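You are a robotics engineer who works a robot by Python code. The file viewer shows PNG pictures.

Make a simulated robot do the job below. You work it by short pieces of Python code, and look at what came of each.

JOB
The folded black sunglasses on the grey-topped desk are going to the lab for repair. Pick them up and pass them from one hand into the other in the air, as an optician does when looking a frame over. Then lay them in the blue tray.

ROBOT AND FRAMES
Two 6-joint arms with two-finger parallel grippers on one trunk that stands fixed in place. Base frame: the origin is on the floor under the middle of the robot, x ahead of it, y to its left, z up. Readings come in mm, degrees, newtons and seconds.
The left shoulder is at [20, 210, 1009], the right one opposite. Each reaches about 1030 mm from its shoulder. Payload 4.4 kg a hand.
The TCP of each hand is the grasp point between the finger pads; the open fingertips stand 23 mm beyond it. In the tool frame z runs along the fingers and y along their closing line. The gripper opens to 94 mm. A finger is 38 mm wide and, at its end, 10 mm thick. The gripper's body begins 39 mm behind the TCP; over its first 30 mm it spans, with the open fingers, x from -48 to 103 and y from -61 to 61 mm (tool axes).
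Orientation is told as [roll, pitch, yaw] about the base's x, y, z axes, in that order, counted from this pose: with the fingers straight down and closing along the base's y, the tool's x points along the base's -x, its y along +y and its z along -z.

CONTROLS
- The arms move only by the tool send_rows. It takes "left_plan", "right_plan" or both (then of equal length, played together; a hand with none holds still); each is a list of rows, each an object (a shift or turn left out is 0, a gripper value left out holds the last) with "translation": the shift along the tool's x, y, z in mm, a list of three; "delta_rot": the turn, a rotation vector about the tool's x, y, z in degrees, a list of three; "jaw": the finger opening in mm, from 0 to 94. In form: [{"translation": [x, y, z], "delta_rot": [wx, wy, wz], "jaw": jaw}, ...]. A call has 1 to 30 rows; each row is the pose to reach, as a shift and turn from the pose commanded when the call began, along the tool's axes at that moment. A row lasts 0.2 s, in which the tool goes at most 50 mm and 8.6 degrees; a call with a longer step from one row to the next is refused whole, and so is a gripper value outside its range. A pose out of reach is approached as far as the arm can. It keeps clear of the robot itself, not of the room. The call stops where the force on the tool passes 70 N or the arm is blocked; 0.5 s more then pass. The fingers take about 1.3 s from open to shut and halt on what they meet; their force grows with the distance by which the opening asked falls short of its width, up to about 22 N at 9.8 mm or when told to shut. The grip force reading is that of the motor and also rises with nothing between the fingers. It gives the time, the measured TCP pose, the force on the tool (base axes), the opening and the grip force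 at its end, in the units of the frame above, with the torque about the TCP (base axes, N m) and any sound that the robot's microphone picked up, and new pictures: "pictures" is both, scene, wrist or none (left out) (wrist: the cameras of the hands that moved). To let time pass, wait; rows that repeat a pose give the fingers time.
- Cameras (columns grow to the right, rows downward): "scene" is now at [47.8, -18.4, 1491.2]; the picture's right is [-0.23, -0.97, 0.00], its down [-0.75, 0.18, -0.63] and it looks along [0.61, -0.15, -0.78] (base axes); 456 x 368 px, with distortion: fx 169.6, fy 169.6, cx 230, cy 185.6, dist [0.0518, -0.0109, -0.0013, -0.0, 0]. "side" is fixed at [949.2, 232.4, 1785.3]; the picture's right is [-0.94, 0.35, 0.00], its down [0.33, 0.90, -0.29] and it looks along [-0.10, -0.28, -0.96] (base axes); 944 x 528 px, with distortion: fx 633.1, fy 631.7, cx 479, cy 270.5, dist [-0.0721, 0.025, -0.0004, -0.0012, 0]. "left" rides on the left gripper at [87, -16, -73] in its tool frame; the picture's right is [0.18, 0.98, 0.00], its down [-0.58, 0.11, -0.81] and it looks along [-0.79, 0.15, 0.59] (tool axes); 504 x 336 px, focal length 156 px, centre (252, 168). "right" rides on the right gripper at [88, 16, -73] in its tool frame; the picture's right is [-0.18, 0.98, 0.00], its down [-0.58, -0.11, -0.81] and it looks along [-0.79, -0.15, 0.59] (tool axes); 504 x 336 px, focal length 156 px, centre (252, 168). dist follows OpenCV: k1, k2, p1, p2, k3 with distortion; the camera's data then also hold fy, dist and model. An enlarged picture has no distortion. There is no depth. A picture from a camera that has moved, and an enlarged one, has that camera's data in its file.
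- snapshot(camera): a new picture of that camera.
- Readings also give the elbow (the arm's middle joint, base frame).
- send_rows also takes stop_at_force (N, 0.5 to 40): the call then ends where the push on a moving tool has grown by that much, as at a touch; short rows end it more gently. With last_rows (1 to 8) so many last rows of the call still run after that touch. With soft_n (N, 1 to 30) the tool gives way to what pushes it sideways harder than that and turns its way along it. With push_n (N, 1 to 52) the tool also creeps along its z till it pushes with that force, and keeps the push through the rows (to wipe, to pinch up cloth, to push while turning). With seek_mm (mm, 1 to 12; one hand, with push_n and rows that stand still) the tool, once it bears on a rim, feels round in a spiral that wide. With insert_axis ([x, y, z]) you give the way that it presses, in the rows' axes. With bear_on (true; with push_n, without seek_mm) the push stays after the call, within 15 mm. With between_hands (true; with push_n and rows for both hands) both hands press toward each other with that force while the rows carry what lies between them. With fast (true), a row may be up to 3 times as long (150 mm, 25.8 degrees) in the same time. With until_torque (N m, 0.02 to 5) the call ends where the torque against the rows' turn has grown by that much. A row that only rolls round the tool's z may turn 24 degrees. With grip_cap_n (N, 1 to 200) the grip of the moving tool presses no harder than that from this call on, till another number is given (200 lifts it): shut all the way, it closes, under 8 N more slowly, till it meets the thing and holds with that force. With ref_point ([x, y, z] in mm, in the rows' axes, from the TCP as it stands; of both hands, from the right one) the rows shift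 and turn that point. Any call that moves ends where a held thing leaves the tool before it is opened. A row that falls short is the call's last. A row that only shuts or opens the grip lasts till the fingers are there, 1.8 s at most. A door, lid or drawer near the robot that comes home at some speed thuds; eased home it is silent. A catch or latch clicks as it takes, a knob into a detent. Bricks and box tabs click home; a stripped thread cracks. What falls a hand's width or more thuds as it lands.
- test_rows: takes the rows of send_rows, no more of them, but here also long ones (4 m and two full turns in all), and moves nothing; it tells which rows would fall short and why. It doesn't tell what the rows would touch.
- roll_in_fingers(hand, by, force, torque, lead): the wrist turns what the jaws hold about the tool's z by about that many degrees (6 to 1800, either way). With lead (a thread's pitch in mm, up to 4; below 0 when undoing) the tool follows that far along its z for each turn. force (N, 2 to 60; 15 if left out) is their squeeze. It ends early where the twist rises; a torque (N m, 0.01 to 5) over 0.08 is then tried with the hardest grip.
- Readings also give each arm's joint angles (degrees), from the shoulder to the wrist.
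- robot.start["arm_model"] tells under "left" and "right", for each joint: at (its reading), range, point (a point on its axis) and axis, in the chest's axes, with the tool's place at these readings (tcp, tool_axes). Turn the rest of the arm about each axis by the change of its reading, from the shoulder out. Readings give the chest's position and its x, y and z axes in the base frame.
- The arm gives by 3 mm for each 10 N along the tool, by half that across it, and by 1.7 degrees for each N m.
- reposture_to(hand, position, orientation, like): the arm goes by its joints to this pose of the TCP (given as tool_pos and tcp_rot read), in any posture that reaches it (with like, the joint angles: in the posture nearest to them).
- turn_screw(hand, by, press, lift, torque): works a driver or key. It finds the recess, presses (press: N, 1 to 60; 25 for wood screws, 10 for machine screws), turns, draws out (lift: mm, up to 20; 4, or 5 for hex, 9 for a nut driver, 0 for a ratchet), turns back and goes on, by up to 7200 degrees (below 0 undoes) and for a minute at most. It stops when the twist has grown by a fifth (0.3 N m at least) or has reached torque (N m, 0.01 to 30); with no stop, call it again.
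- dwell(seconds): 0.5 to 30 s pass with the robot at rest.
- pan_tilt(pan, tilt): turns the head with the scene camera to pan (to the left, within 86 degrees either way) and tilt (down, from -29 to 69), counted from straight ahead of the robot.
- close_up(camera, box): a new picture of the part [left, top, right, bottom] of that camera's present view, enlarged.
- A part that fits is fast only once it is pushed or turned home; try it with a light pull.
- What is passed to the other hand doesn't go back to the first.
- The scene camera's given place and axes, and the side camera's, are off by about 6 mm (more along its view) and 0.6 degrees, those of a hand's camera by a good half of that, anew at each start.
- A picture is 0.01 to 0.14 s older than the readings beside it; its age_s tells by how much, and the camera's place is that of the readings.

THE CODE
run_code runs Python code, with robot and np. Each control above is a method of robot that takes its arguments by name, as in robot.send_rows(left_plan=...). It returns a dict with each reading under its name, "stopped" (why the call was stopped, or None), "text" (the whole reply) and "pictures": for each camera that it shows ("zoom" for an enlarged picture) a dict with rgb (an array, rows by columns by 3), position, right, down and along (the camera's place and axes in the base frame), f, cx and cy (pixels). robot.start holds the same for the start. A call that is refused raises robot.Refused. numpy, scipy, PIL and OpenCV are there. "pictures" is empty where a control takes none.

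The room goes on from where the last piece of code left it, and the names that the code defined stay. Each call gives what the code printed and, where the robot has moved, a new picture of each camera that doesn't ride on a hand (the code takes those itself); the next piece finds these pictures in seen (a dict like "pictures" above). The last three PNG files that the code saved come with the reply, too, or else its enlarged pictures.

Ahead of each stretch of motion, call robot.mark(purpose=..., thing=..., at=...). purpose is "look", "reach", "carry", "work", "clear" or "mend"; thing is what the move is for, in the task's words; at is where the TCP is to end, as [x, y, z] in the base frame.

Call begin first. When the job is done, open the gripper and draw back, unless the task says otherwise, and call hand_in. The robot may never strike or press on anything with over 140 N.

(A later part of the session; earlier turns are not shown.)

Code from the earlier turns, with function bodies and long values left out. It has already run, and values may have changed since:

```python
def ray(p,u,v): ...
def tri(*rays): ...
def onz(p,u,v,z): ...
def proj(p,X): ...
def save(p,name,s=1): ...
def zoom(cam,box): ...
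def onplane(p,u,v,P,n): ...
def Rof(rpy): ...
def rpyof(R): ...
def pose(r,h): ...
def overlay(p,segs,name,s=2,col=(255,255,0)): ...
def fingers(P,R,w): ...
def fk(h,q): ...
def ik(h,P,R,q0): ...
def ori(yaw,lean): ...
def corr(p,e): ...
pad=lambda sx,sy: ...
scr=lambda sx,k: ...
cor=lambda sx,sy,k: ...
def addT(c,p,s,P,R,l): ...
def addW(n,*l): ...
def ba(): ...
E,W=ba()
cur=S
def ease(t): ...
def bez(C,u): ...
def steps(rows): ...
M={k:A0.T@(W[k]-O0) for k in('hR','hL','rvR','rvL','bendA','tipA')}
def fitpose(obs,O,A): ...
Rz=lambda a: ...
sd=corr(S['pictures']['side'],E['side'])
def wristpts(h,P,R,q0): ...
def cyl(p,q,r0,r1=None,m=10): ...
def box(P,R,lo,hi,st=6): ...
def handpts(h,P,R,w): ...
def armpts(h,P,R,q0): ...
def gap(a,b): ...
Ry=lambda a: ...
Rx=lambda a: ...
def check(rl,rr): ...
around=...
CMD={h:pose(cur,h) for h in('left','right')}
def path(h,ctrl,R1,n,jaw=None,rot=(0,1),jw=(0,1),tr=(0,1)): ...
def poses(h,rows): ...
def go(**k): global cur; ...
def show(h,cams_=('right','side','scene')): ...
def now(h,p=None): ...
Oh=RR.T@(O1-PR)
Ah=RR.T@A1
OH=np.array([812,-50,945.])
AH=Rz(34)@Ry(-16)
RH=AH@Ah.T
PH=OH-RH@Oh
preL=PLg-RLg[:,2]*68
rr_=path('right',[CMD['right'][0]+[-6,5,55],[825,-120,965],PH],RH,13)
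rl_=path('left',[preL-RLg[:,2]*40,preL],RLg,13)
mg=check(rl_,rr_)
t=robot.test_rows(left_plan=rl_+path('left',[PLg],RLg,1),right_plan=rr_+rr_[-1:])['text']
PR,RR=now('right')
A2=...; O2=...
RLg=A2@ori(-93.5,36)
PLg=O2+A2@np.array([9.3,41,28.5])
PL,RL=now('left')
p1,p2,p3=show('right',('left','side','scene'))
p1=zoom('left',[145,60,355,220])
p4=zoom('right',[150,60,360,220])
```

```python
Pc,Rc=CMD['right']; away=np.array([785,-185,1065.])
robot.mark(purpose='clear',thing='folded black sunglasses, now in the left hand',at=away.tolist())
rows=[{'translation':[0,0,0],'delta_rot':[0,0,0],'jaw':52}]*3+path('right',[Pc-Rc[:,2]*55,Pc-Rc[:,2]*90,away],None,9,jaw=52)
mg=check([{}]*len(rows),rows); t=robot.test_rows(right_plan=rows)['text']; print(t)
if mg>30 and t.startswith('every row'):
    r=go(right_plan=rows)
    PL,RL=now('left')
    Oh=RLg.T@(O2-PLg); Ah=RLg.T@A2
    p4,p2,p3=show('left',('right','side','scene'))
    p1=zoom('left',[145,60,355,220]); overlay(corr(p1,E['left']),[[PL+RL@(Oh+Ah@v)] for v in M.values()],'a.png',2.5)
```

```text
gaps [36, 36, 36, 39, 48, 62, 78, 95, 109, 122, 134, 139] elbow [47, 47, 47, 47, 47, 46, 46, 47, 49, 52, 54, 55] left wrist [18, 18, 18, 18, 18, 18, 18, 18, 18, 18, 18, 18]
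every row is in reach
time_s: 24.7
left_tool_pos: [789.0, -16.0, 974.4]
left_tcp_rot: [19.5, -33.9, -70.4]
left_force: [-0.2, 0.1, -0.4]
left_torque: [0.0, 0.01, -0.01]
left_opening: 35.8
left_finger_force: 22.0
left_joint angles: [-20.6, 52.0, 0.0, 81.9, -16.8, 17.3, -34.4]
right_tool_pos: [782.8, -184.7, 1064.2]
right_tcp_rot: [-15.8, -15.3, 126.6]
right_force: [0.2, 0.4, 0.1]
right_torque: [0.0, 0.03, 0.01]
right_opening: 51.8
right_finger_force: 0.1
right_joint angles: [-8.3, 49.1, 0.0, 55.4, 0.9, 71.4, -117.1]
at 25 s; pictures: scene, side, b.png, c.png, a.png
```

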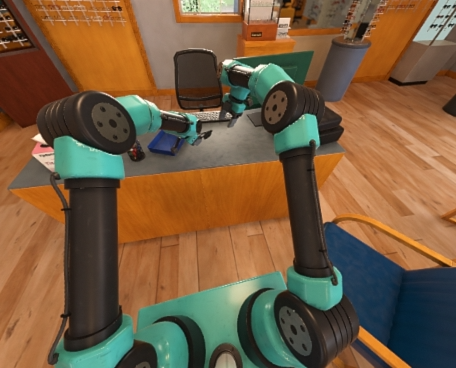

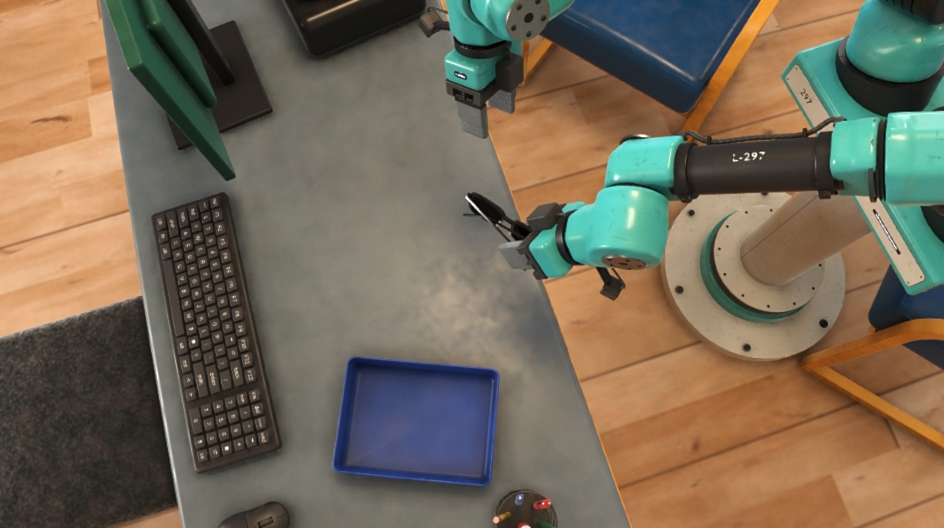

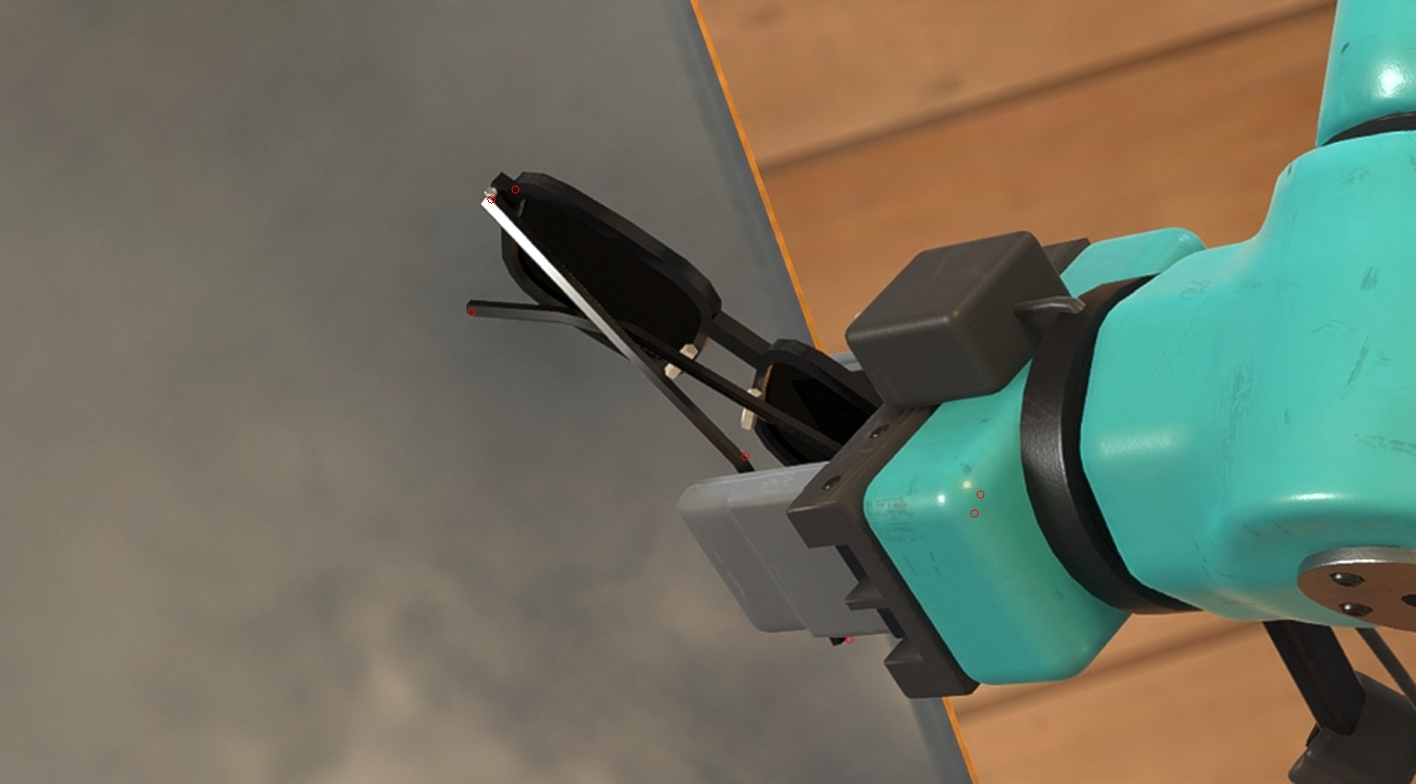

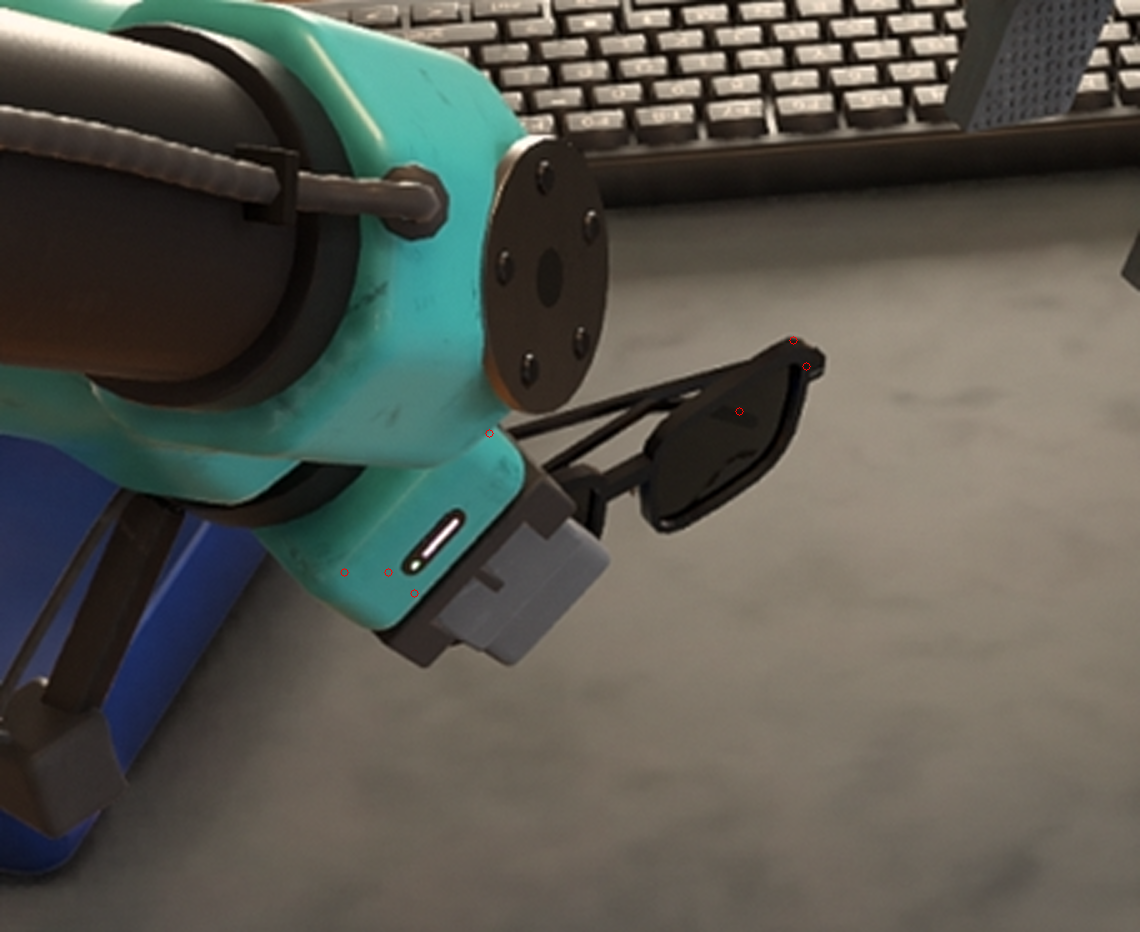

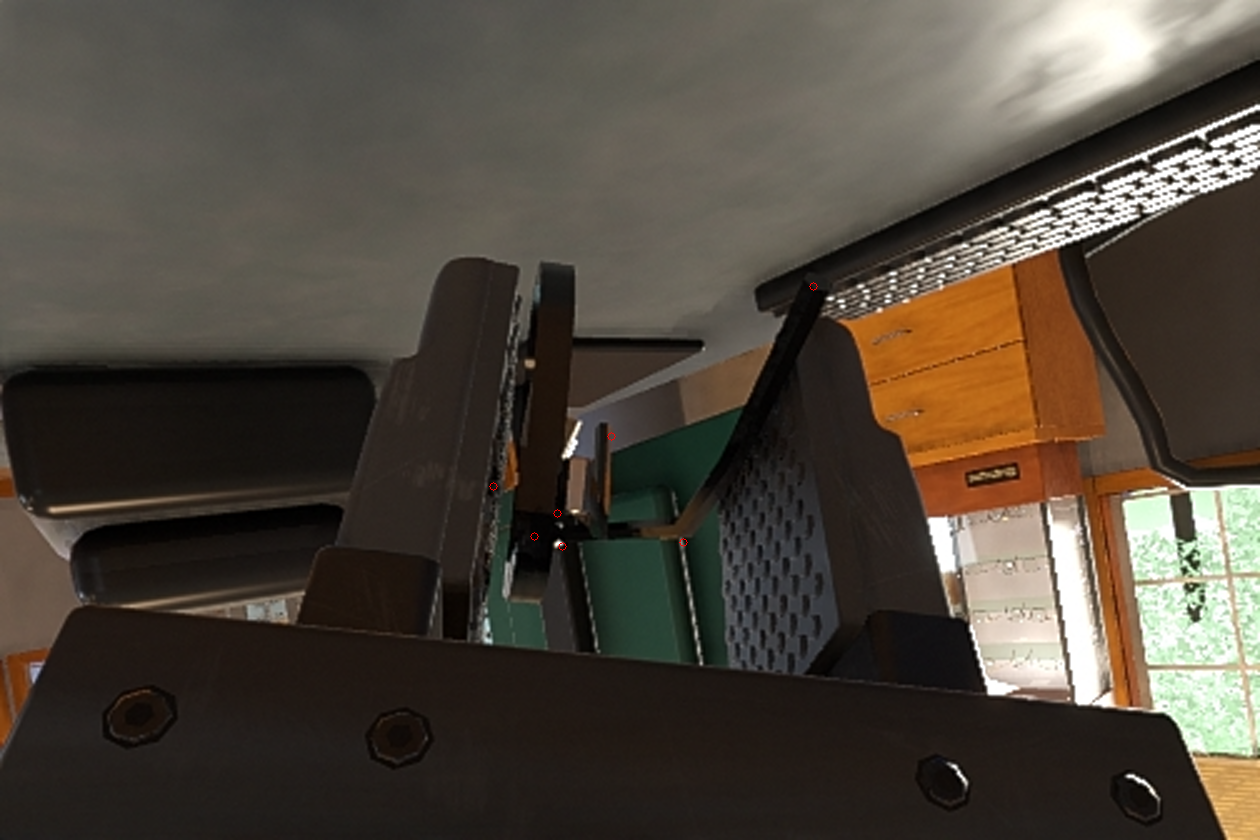

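```python
O4,A4=fitpose([('hR','side',p2,1.5,490,192),('tipB','side',p2,1.5,470,308),('tipA','side',p2,1.5,838,640),('hR','left',p1,2.5,558,544),('tipA','left',p1,2.5,818,288),('tipB','left',p1,2.5,603,428),('rvR','scene',p3,2.5,814,368)],O2,A2)
Oh=RL.T@(O4-PL); Ah=RL.T@A4; print('TCP in glasses frame',-Ah.T@Oh,rpyof(Ah.T))
u=(W['t0']-W['t1']+W['t3']-W['t2']);u[2]=0;u/=np.linalg.norm(u); v=np.array([-u[1],u[0],0])
psi=np.degrees(np.arctan2(u[0],-u[1]))+3
AP=Rz(psi)@Rx(0.5); RP=AP@Ah.T; PP=W['t1']+56*u+60*v; PP[2]=832.5
over=PP+[0,0,58]-4*u
print(psi,PP,rpyof(RP),ik('left',PP,RP,cur['left_joint angles']),ik('left',over,RP,cur['left_joint angles']))
T=np.array([W['t%d'%i] for i in range(4)]); wall=np.vstack([np.linspace(T[i],T[i-1],80)-[0,0,dz] for i in range(4) for dz in range(0,42,4)])
hp=handpts('left',PP,RP,54); print('hand to wall',gap(wall,hp),'lowest',hp[:,2].min()); print({k:PP+RP@(Oh+Ah@m) for k,m in M.items()})
rows=path('left',[[870,70,985],over+[-15,-5,55],over],RP,15,rot=(0,.9))
pens=np.vstack([np.linspace([922,329,800],onz(sd,a,b,970),20) for a,b in[(543,504),(520,498),(497,520)]]+[cyl(np.array([922,329,800.]),np.array([922,329,905.]),45)])
print('pens',min(gap(pens,np.vstack([armpts('left',P,R,[-8,70,0,45,-15,30,-12])[2],handpts('left',P,R,54)])) for P,R in poses('left',rows)[6:]+[(PP,RP)]))
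mg=check(rows,[{}]*len(rows)); t=robot.test_rows(left_plan=rows+path('left',[PP-[0,0,4]],RP,3))['text']; print(t,steps(rows))
```

```text
res [0.8 0.2 0.3 0.9 0.4 0.8 0.4] O [812.2 -51.4 945.1] rpy [  0.6 -14.5  32.6]
TCP in glasses frame [ 8.  43.3 28.7] [  2.  -36.6 -93. ]
67.81652543930426 [955.7 142.3 832.5] [  1.9 -36.1 -25.1] (array([ -5.9,  81.1,   0. ,  28.6, -11.8,  38.1, -17.4]), 0.0) (array([ -7.1,  75.7,   0. ,  32.5, -12.4,  39.9, -16.1]), 0.0)
hand to wall 11.152336934887726 lowest 801.6486625450549
{'hR': array([1054.8,   93.2,  834.9]), 'hL': array([930.7, 143.8, 836.5]), 'rvR': array([1050.1,   87. ,  833.2]), 'rvL': array([929.7, 136.5, 834.2]), 'bendA': array([984.2, 144. , 834.9]), 'tipA': array([949. , 165.2, 805.1]), 'tipB': array([1052.7,  104.3,  804.8])}
pens 63.60638997972963
gaps [140, 142, 147, 154, 164, 179, 195, 213, 229, 242, 254, 262, 268, 272, 273] elbow [55, 55, 55, 55, 55, 55, 55, 54, 49, 44, 40, 37, 34, 33, 32] left wrist [18, 19, 20, 22, 24, 27, 29, 31, 34, 36, 37, 39, 39, 40, 40]
every row is in reach (np.float64(27.84893265805061), np.float64(4.17769495332326))
at 25 s; pictures: scene, side
```

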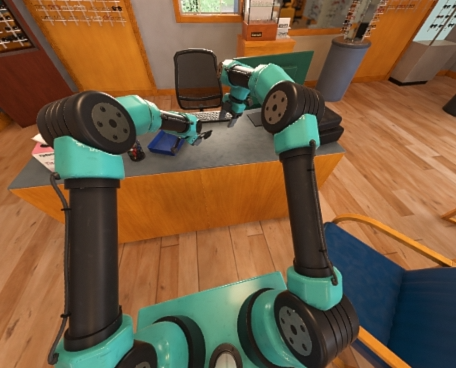

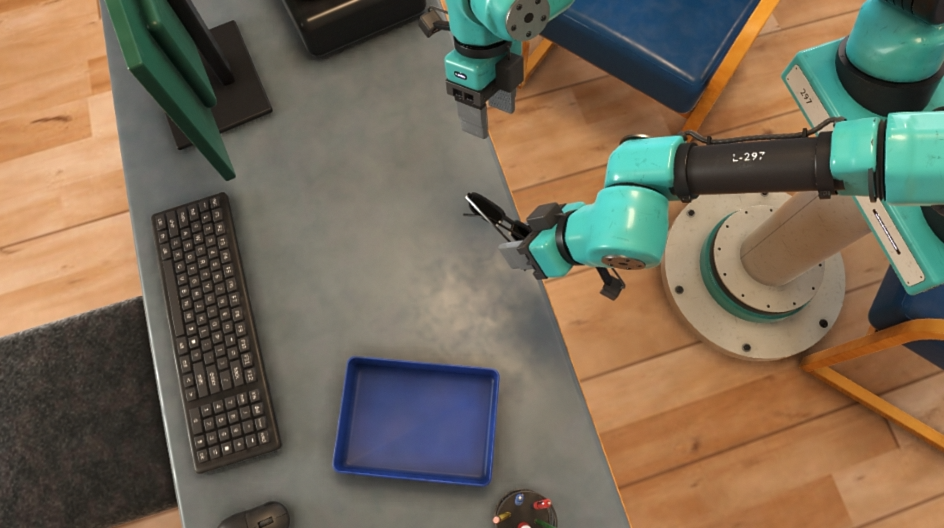

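```python
RP=Rof([1.0,-36.0,-25.0]); low=PP+[0,0,14]
rows=path('left',[[880,80,990],low+[-14,-3,115],low+[-2,0,45],low],RP,18,rot=(0,.75))
gl=box(np.zeros(3),np.eye(3),(-11,-70,0),(28,70,45))
cl=min(gap(wall,np.vstack([handpts('left',P,R,36),P+(Oh+gl@Ah.T)@R.T])) for P,R in poses('left',rows)); t=robot.test_rows(left_plan=rows)['text']; print(cl,t,steps(rows))
if cl>14 and t.startswith('every row'):
    robot.mark(purpose='carry',thing='folded black sunglasses into the blue tray',at=PP.round(1).tolist())
    r=go(left_plan=rows)
    PL,RL=now('left'); print(PL,rpyof(RL))
    pts=[[PL+RL@(Oh+Ah@m)] for m in M.values()]+[list(T)+[T[0]]]
    p1=zoom('left',[120,30,380,220]); overlay(corr(p1,E['left']),pts[:-1],'a.png',2.5)
    p2=zoom('side',[315,330,565,500]); overlay(corr(p2,E['side']),pts,'b.png',1.5)
    p4=around('right',PP,45,35); overlay(corr(p4,E['right']),pts,'c.png',2.5)
```

```text
22.700055271054257 every row is in reach (np.float64(27.73489333773407), np.float64(4.1674946000090065))
time_s: 28.6
left_tool_pos: [954.5, 142.1, 847.8]
left_tcp_rot: [1.4, -36.1, -25.3]
left_force: [-0.4, -0.1, 0.2]
left_torque: [0.01, -0.03, 0.0]
left_opening: 35.7
left_finger_force: 21.9
left_joint angles: [-6.0, 80.2, 0.0, 28.0, -10.4, 39.7, -18.8]
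right_tool_pos: [783.0, -184.5, 1064.2]
right_tcp_rot: [-15.7, -15.3, 126.7]
right_force: [-0.2, 0.0, 0.2]
right_torque: [0.01, 0.0, -0.01]
right_opening: 51.8
right_finger_force: 0.1
right_joint angles: [-8.3, 49.2, 0.0, 55.4, 0.9, 71.5, -117.1]
[955.  142.3 847.6] [  1.3 -36.2 -25.3]
at 29 s; pictures: scene, side, a.png, b.png, c.png
```

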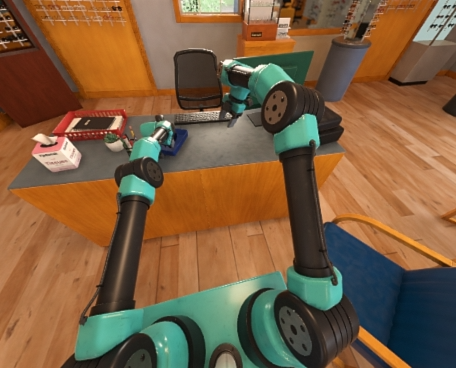

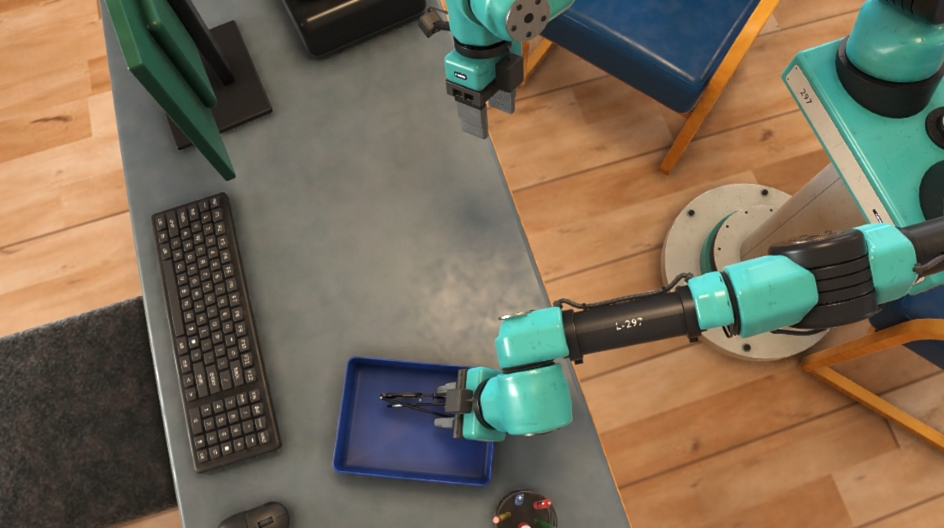

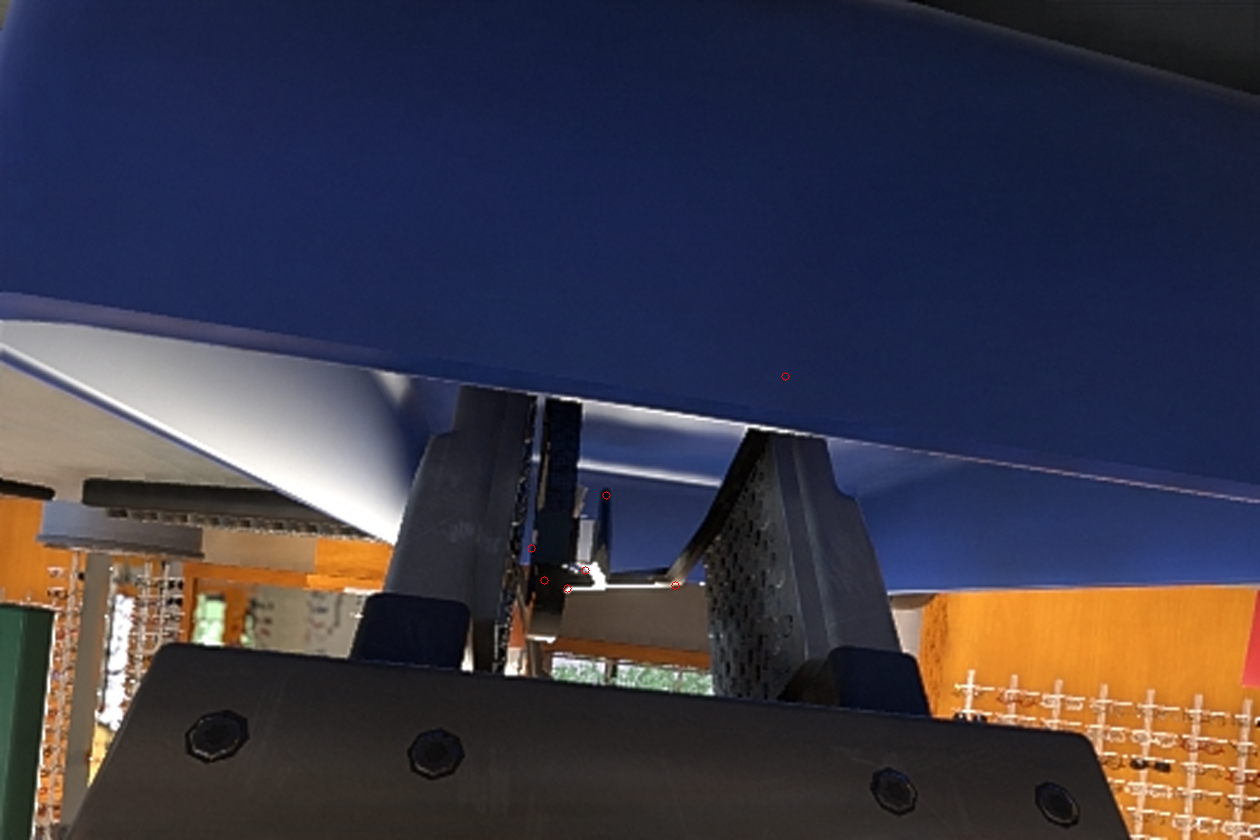

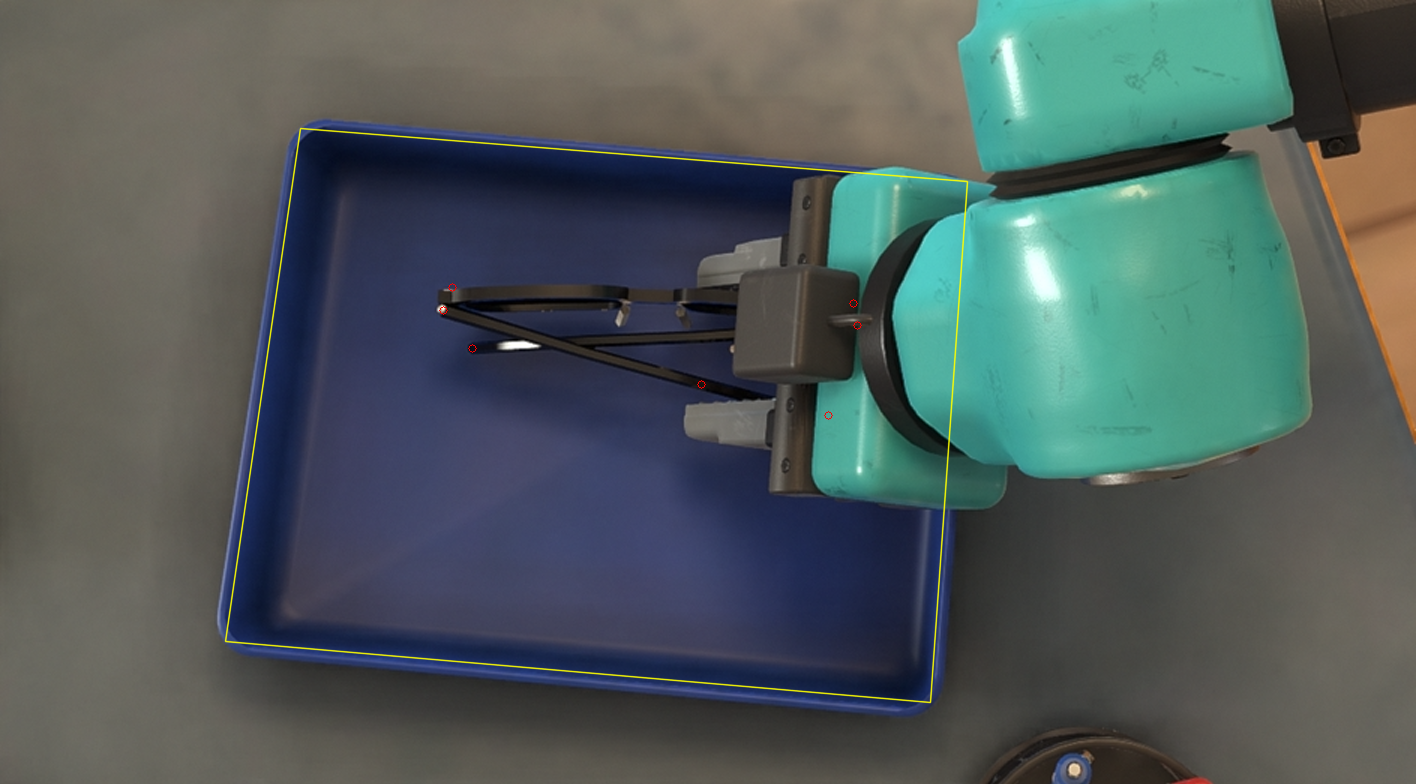

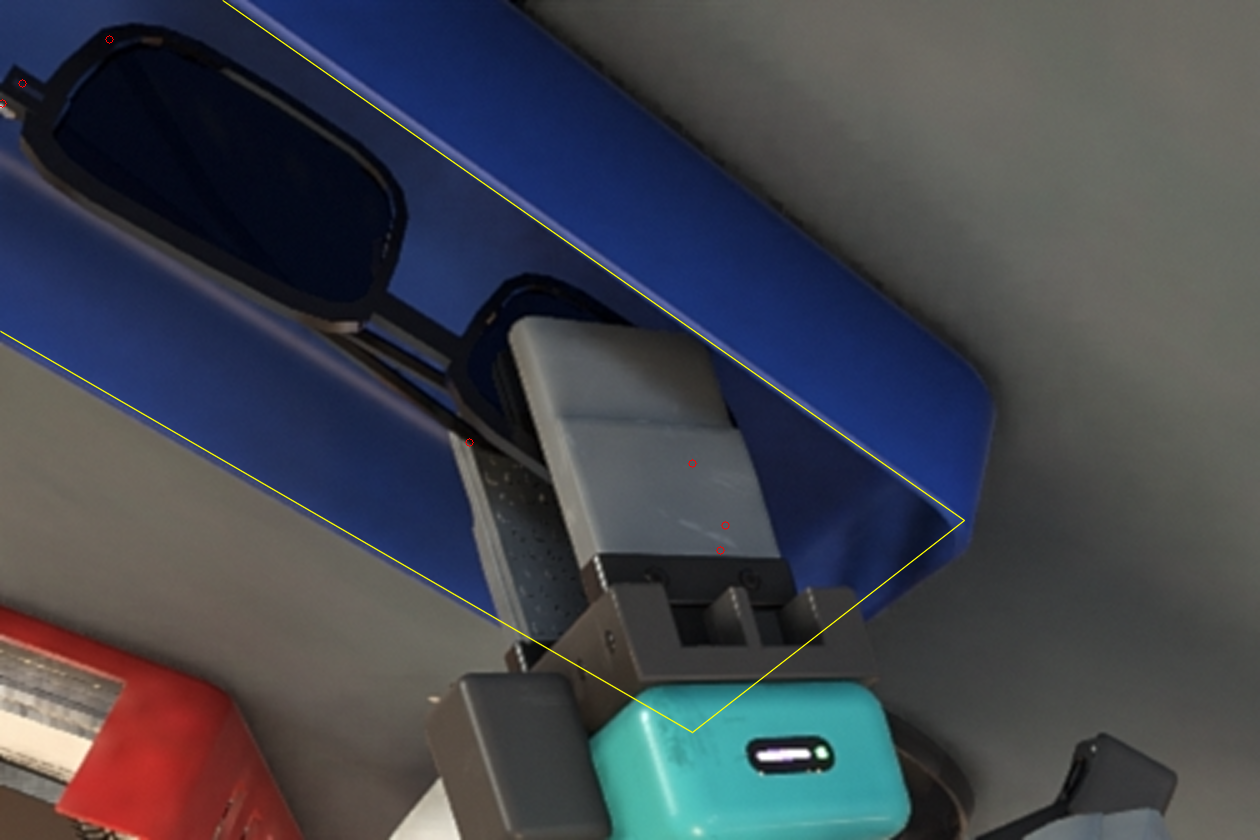

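```python
Pc,Rc=CMD['left']
rows=[{'translation':(Rc.T@np.array([0,0,-d])).tolist()} for d in(3,6.5,9.5,11.5,13,14.2,15.4,16.6,17.8)]
r=go(left_plan=rows,stop_at_force=2.5)
print(now('left')[0])
p4=around('right',PP+30*u,50,38); save(p4,'a.png',2.5)
p2=zoom('side',[315,330,565,500]); save(p2,'b.png',1.5)
```

```text
time_s: 30.7
left_tool_pos: [954.5, 140.3, 835.0]
left_tcp_rot: [1.4, -36.1, -25.3]
left_force: [0.4, 0.2, 0.4]
left_torque: [-0.05, 0.01, 0.0]
left_opening: 35.7
left_finger_force: 22.3
left_joint angles: [-5.8, 81.1, 0.0, 28.1, -10.4, 38.7, -18.8]
right_tool_pos: [782.9, -184.5, 1064.2]
right_tcp_rot: [-15.7, -15.3, 126.7]
right_force: [0.1, 0.1, -0.1]
right_torque: [-0.01, 0.01, 0.0]
right_opening: 51.8
right_finger_force: 0.1
right_joint angles: [-8.3, 49.2, 0.0, 55.4, 0.9, 71.5, -117.1]
stopped in row 8 (left hand): the force on the tool changed by as much as was asked; the commanded pose now lies on the row's line, as far along as the tool got
[956.6 141.6 834.2]
at 31 s; pictures: scene, side, a.png, b.png
```

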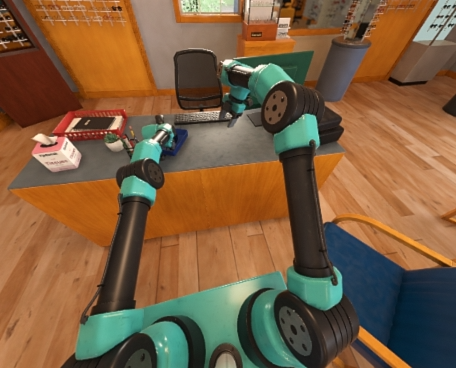

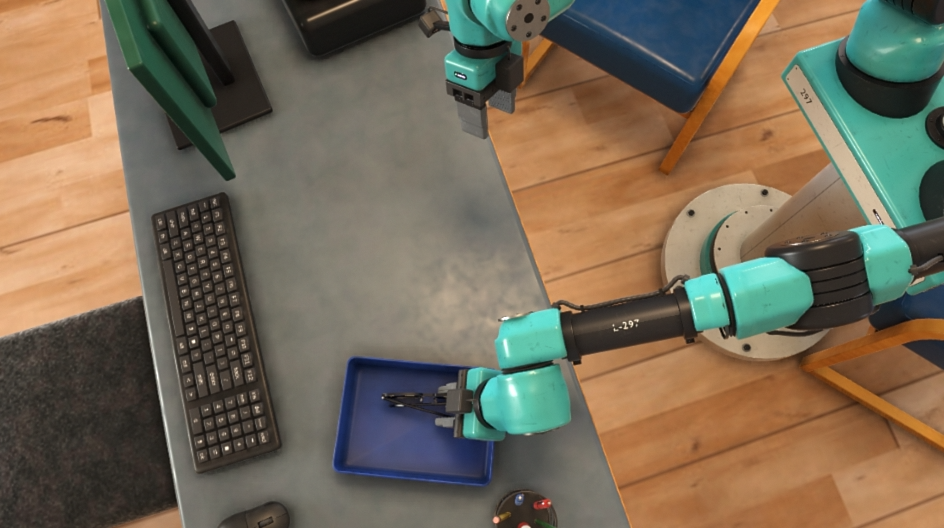

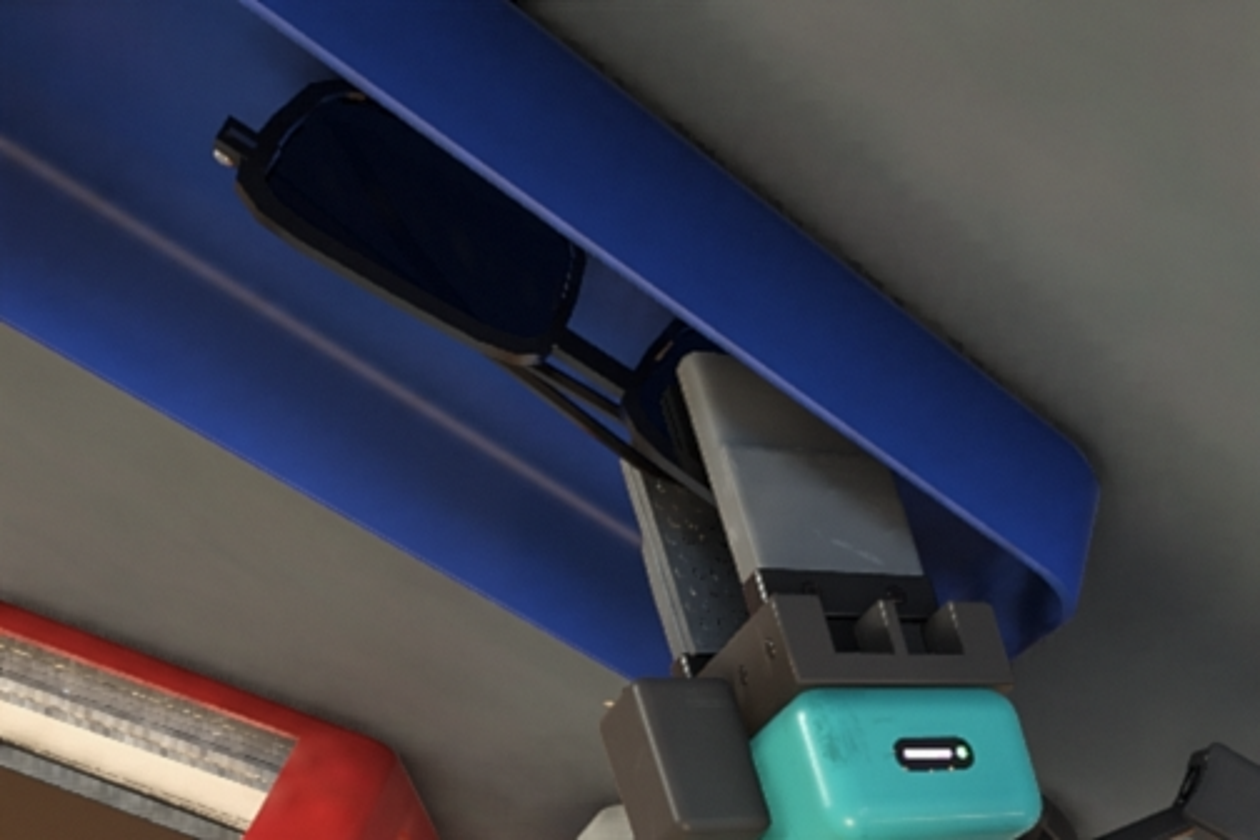

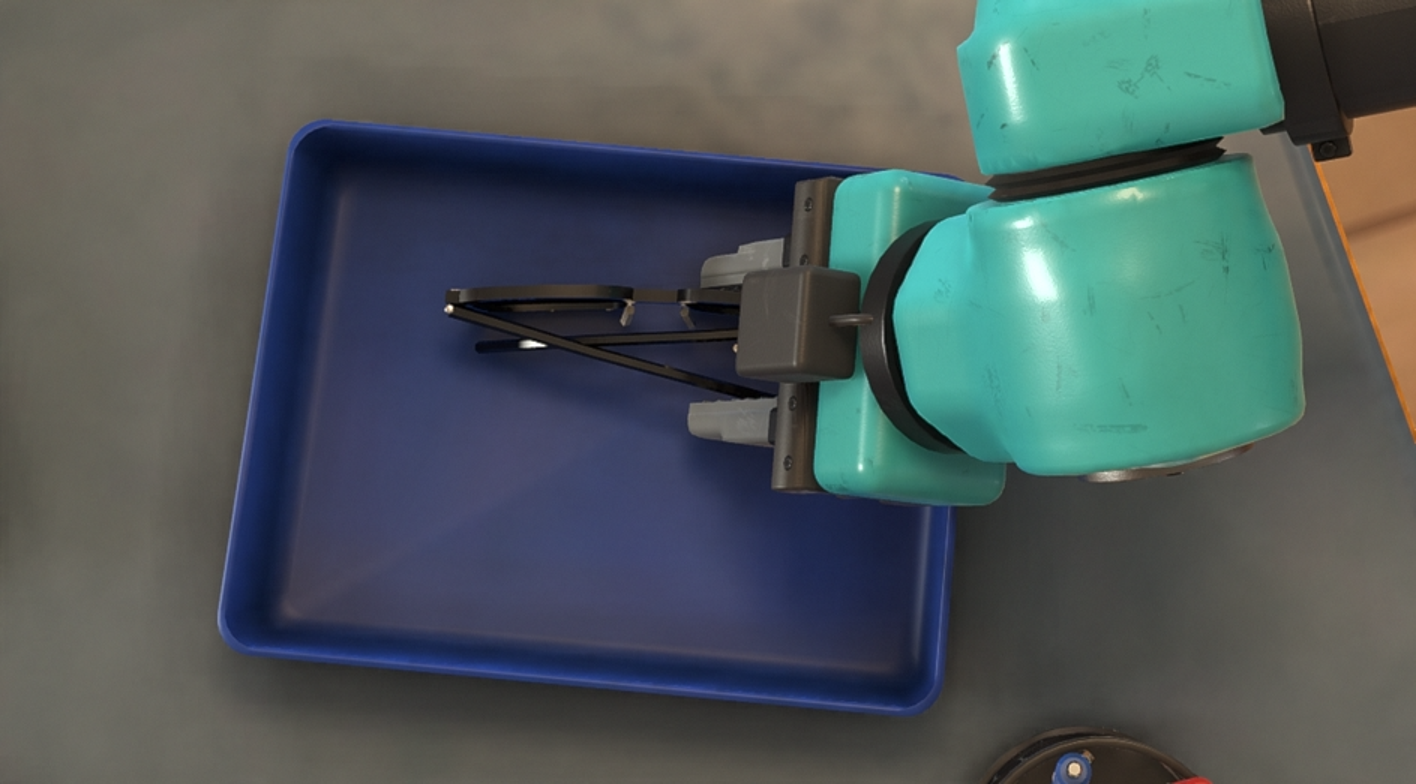

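```python
Pc,Rc=CMD['left']; away=np.array([840,150,1005.])
rows=[{'translation':(Rc.T@np.array([0,0,dz])).tolist(),'delta_rot':[0,0,0],'jaw':60} for dz in(0,0,1)]+path('left',[Pc+[-6,2,65],Pc+[-30,6,130],away],None,10,jaw=60)
t=robot.test_rows(left_plan=rows)['text']; print(t,steps(rows)); mg=check(rows,[{}]*len(rows))
if t.startswith('every row'):
    robot.mark(purpose='clear',thing='folded black sunglasses in the blue tray',at=away.tolist())
    r=go(left_plan=rows)
    p2=zoom('side',[315,330,565,500]); overlay(corr(p2,E['side']),[list(T)+[T[0]]],'a.png',1.5)
    save(around('right',PP+45*u,60,45),'b.png',2.5)
```

```text
every row is in reach (np.float64(31.046551198009368), np.float64(0.0))
gaps [302, 302, 301, 299, 292, 280, 266, 253, 242, 233, 229, 229, 229] elbow [29, 29, 29, 30, 32, 35, 40, 47, 54, 55, 55, 55, 55] left wrist [38, 38, 38, 38, 38, 38, 37, 35, 33, 30, 28, 26, 26]
time_s: 34.2
left_tool_pos: [840.8, 151.6, 1004.3]
left_tcp_rot: [1.4, -36.1, -25.4]
left_force: [-0.2, -0.1, -0.6]
left_torque: [-0.01, -0.01, 0.03]
left_opening: 59.7
left_finger_force: 0.0
left_joint angles: [-10.2, 49.1, 0.0, 74.8, -20.9, 25.5, -4.2]
right_tool_pos: [782.9, -184.6, 1064.1]
right_tcp_rot: [-15.7, -15.3, 126.7]
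right_force: [-0.2, -0.1, 0.2]
right_torque: [0.03, 0.02, 0.01]
right_opening: 51.8
right_finger_force: 0.1
right_joint angles: [-8.3, 49.2, 0.0, 55.4, 0.9, 71.5, -117.1]
at 34 s; pictures: scene, side, a.png, b.png
```

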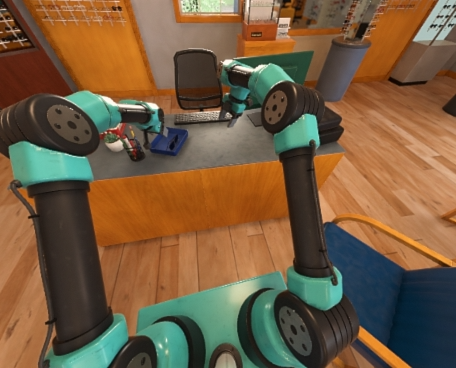

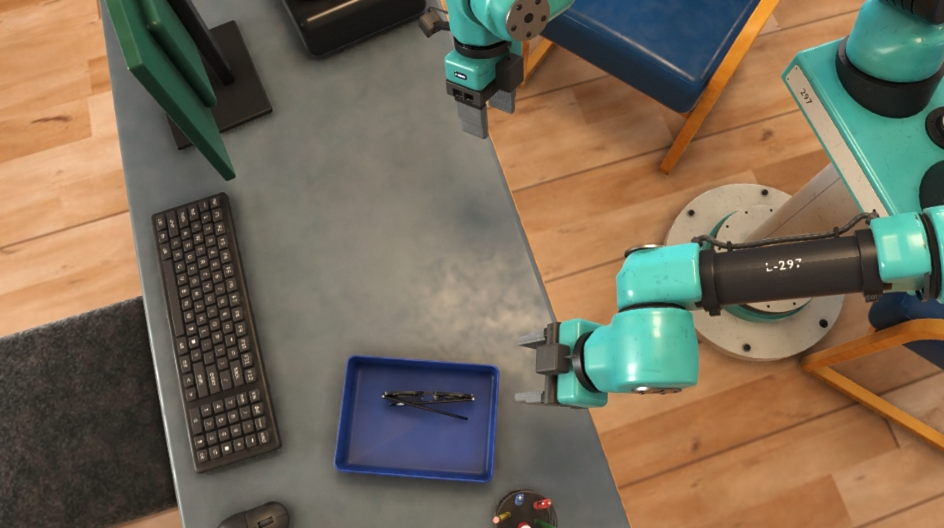

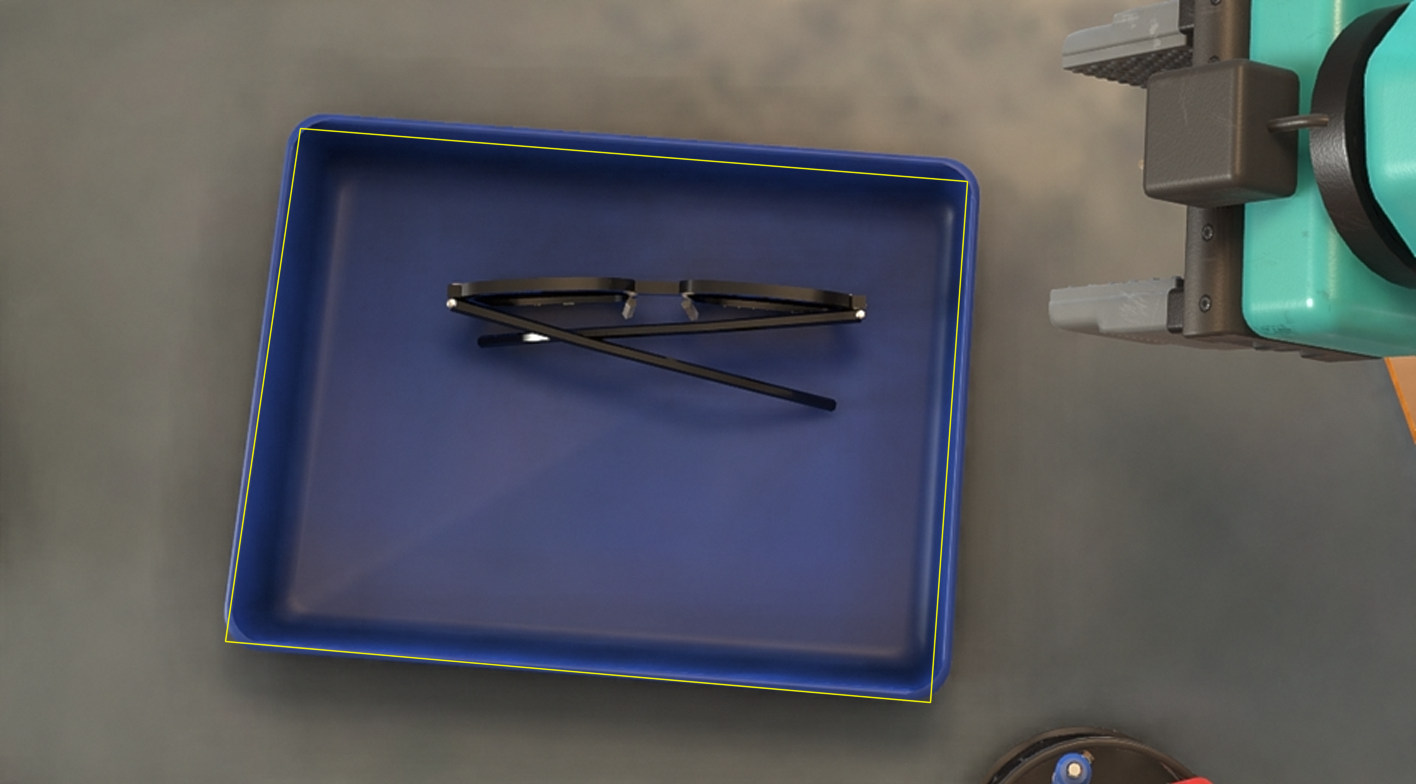

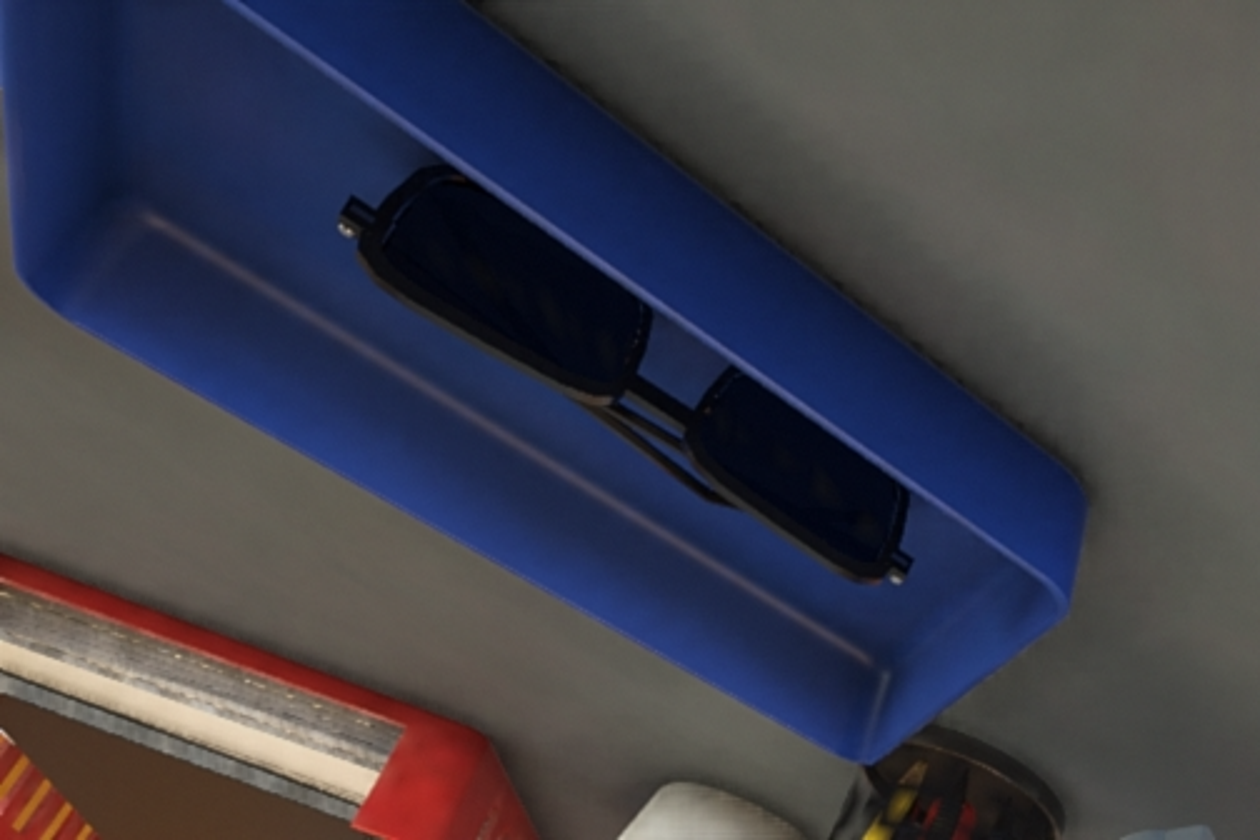

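Request:
hand_in()

```text
Handed in.
```

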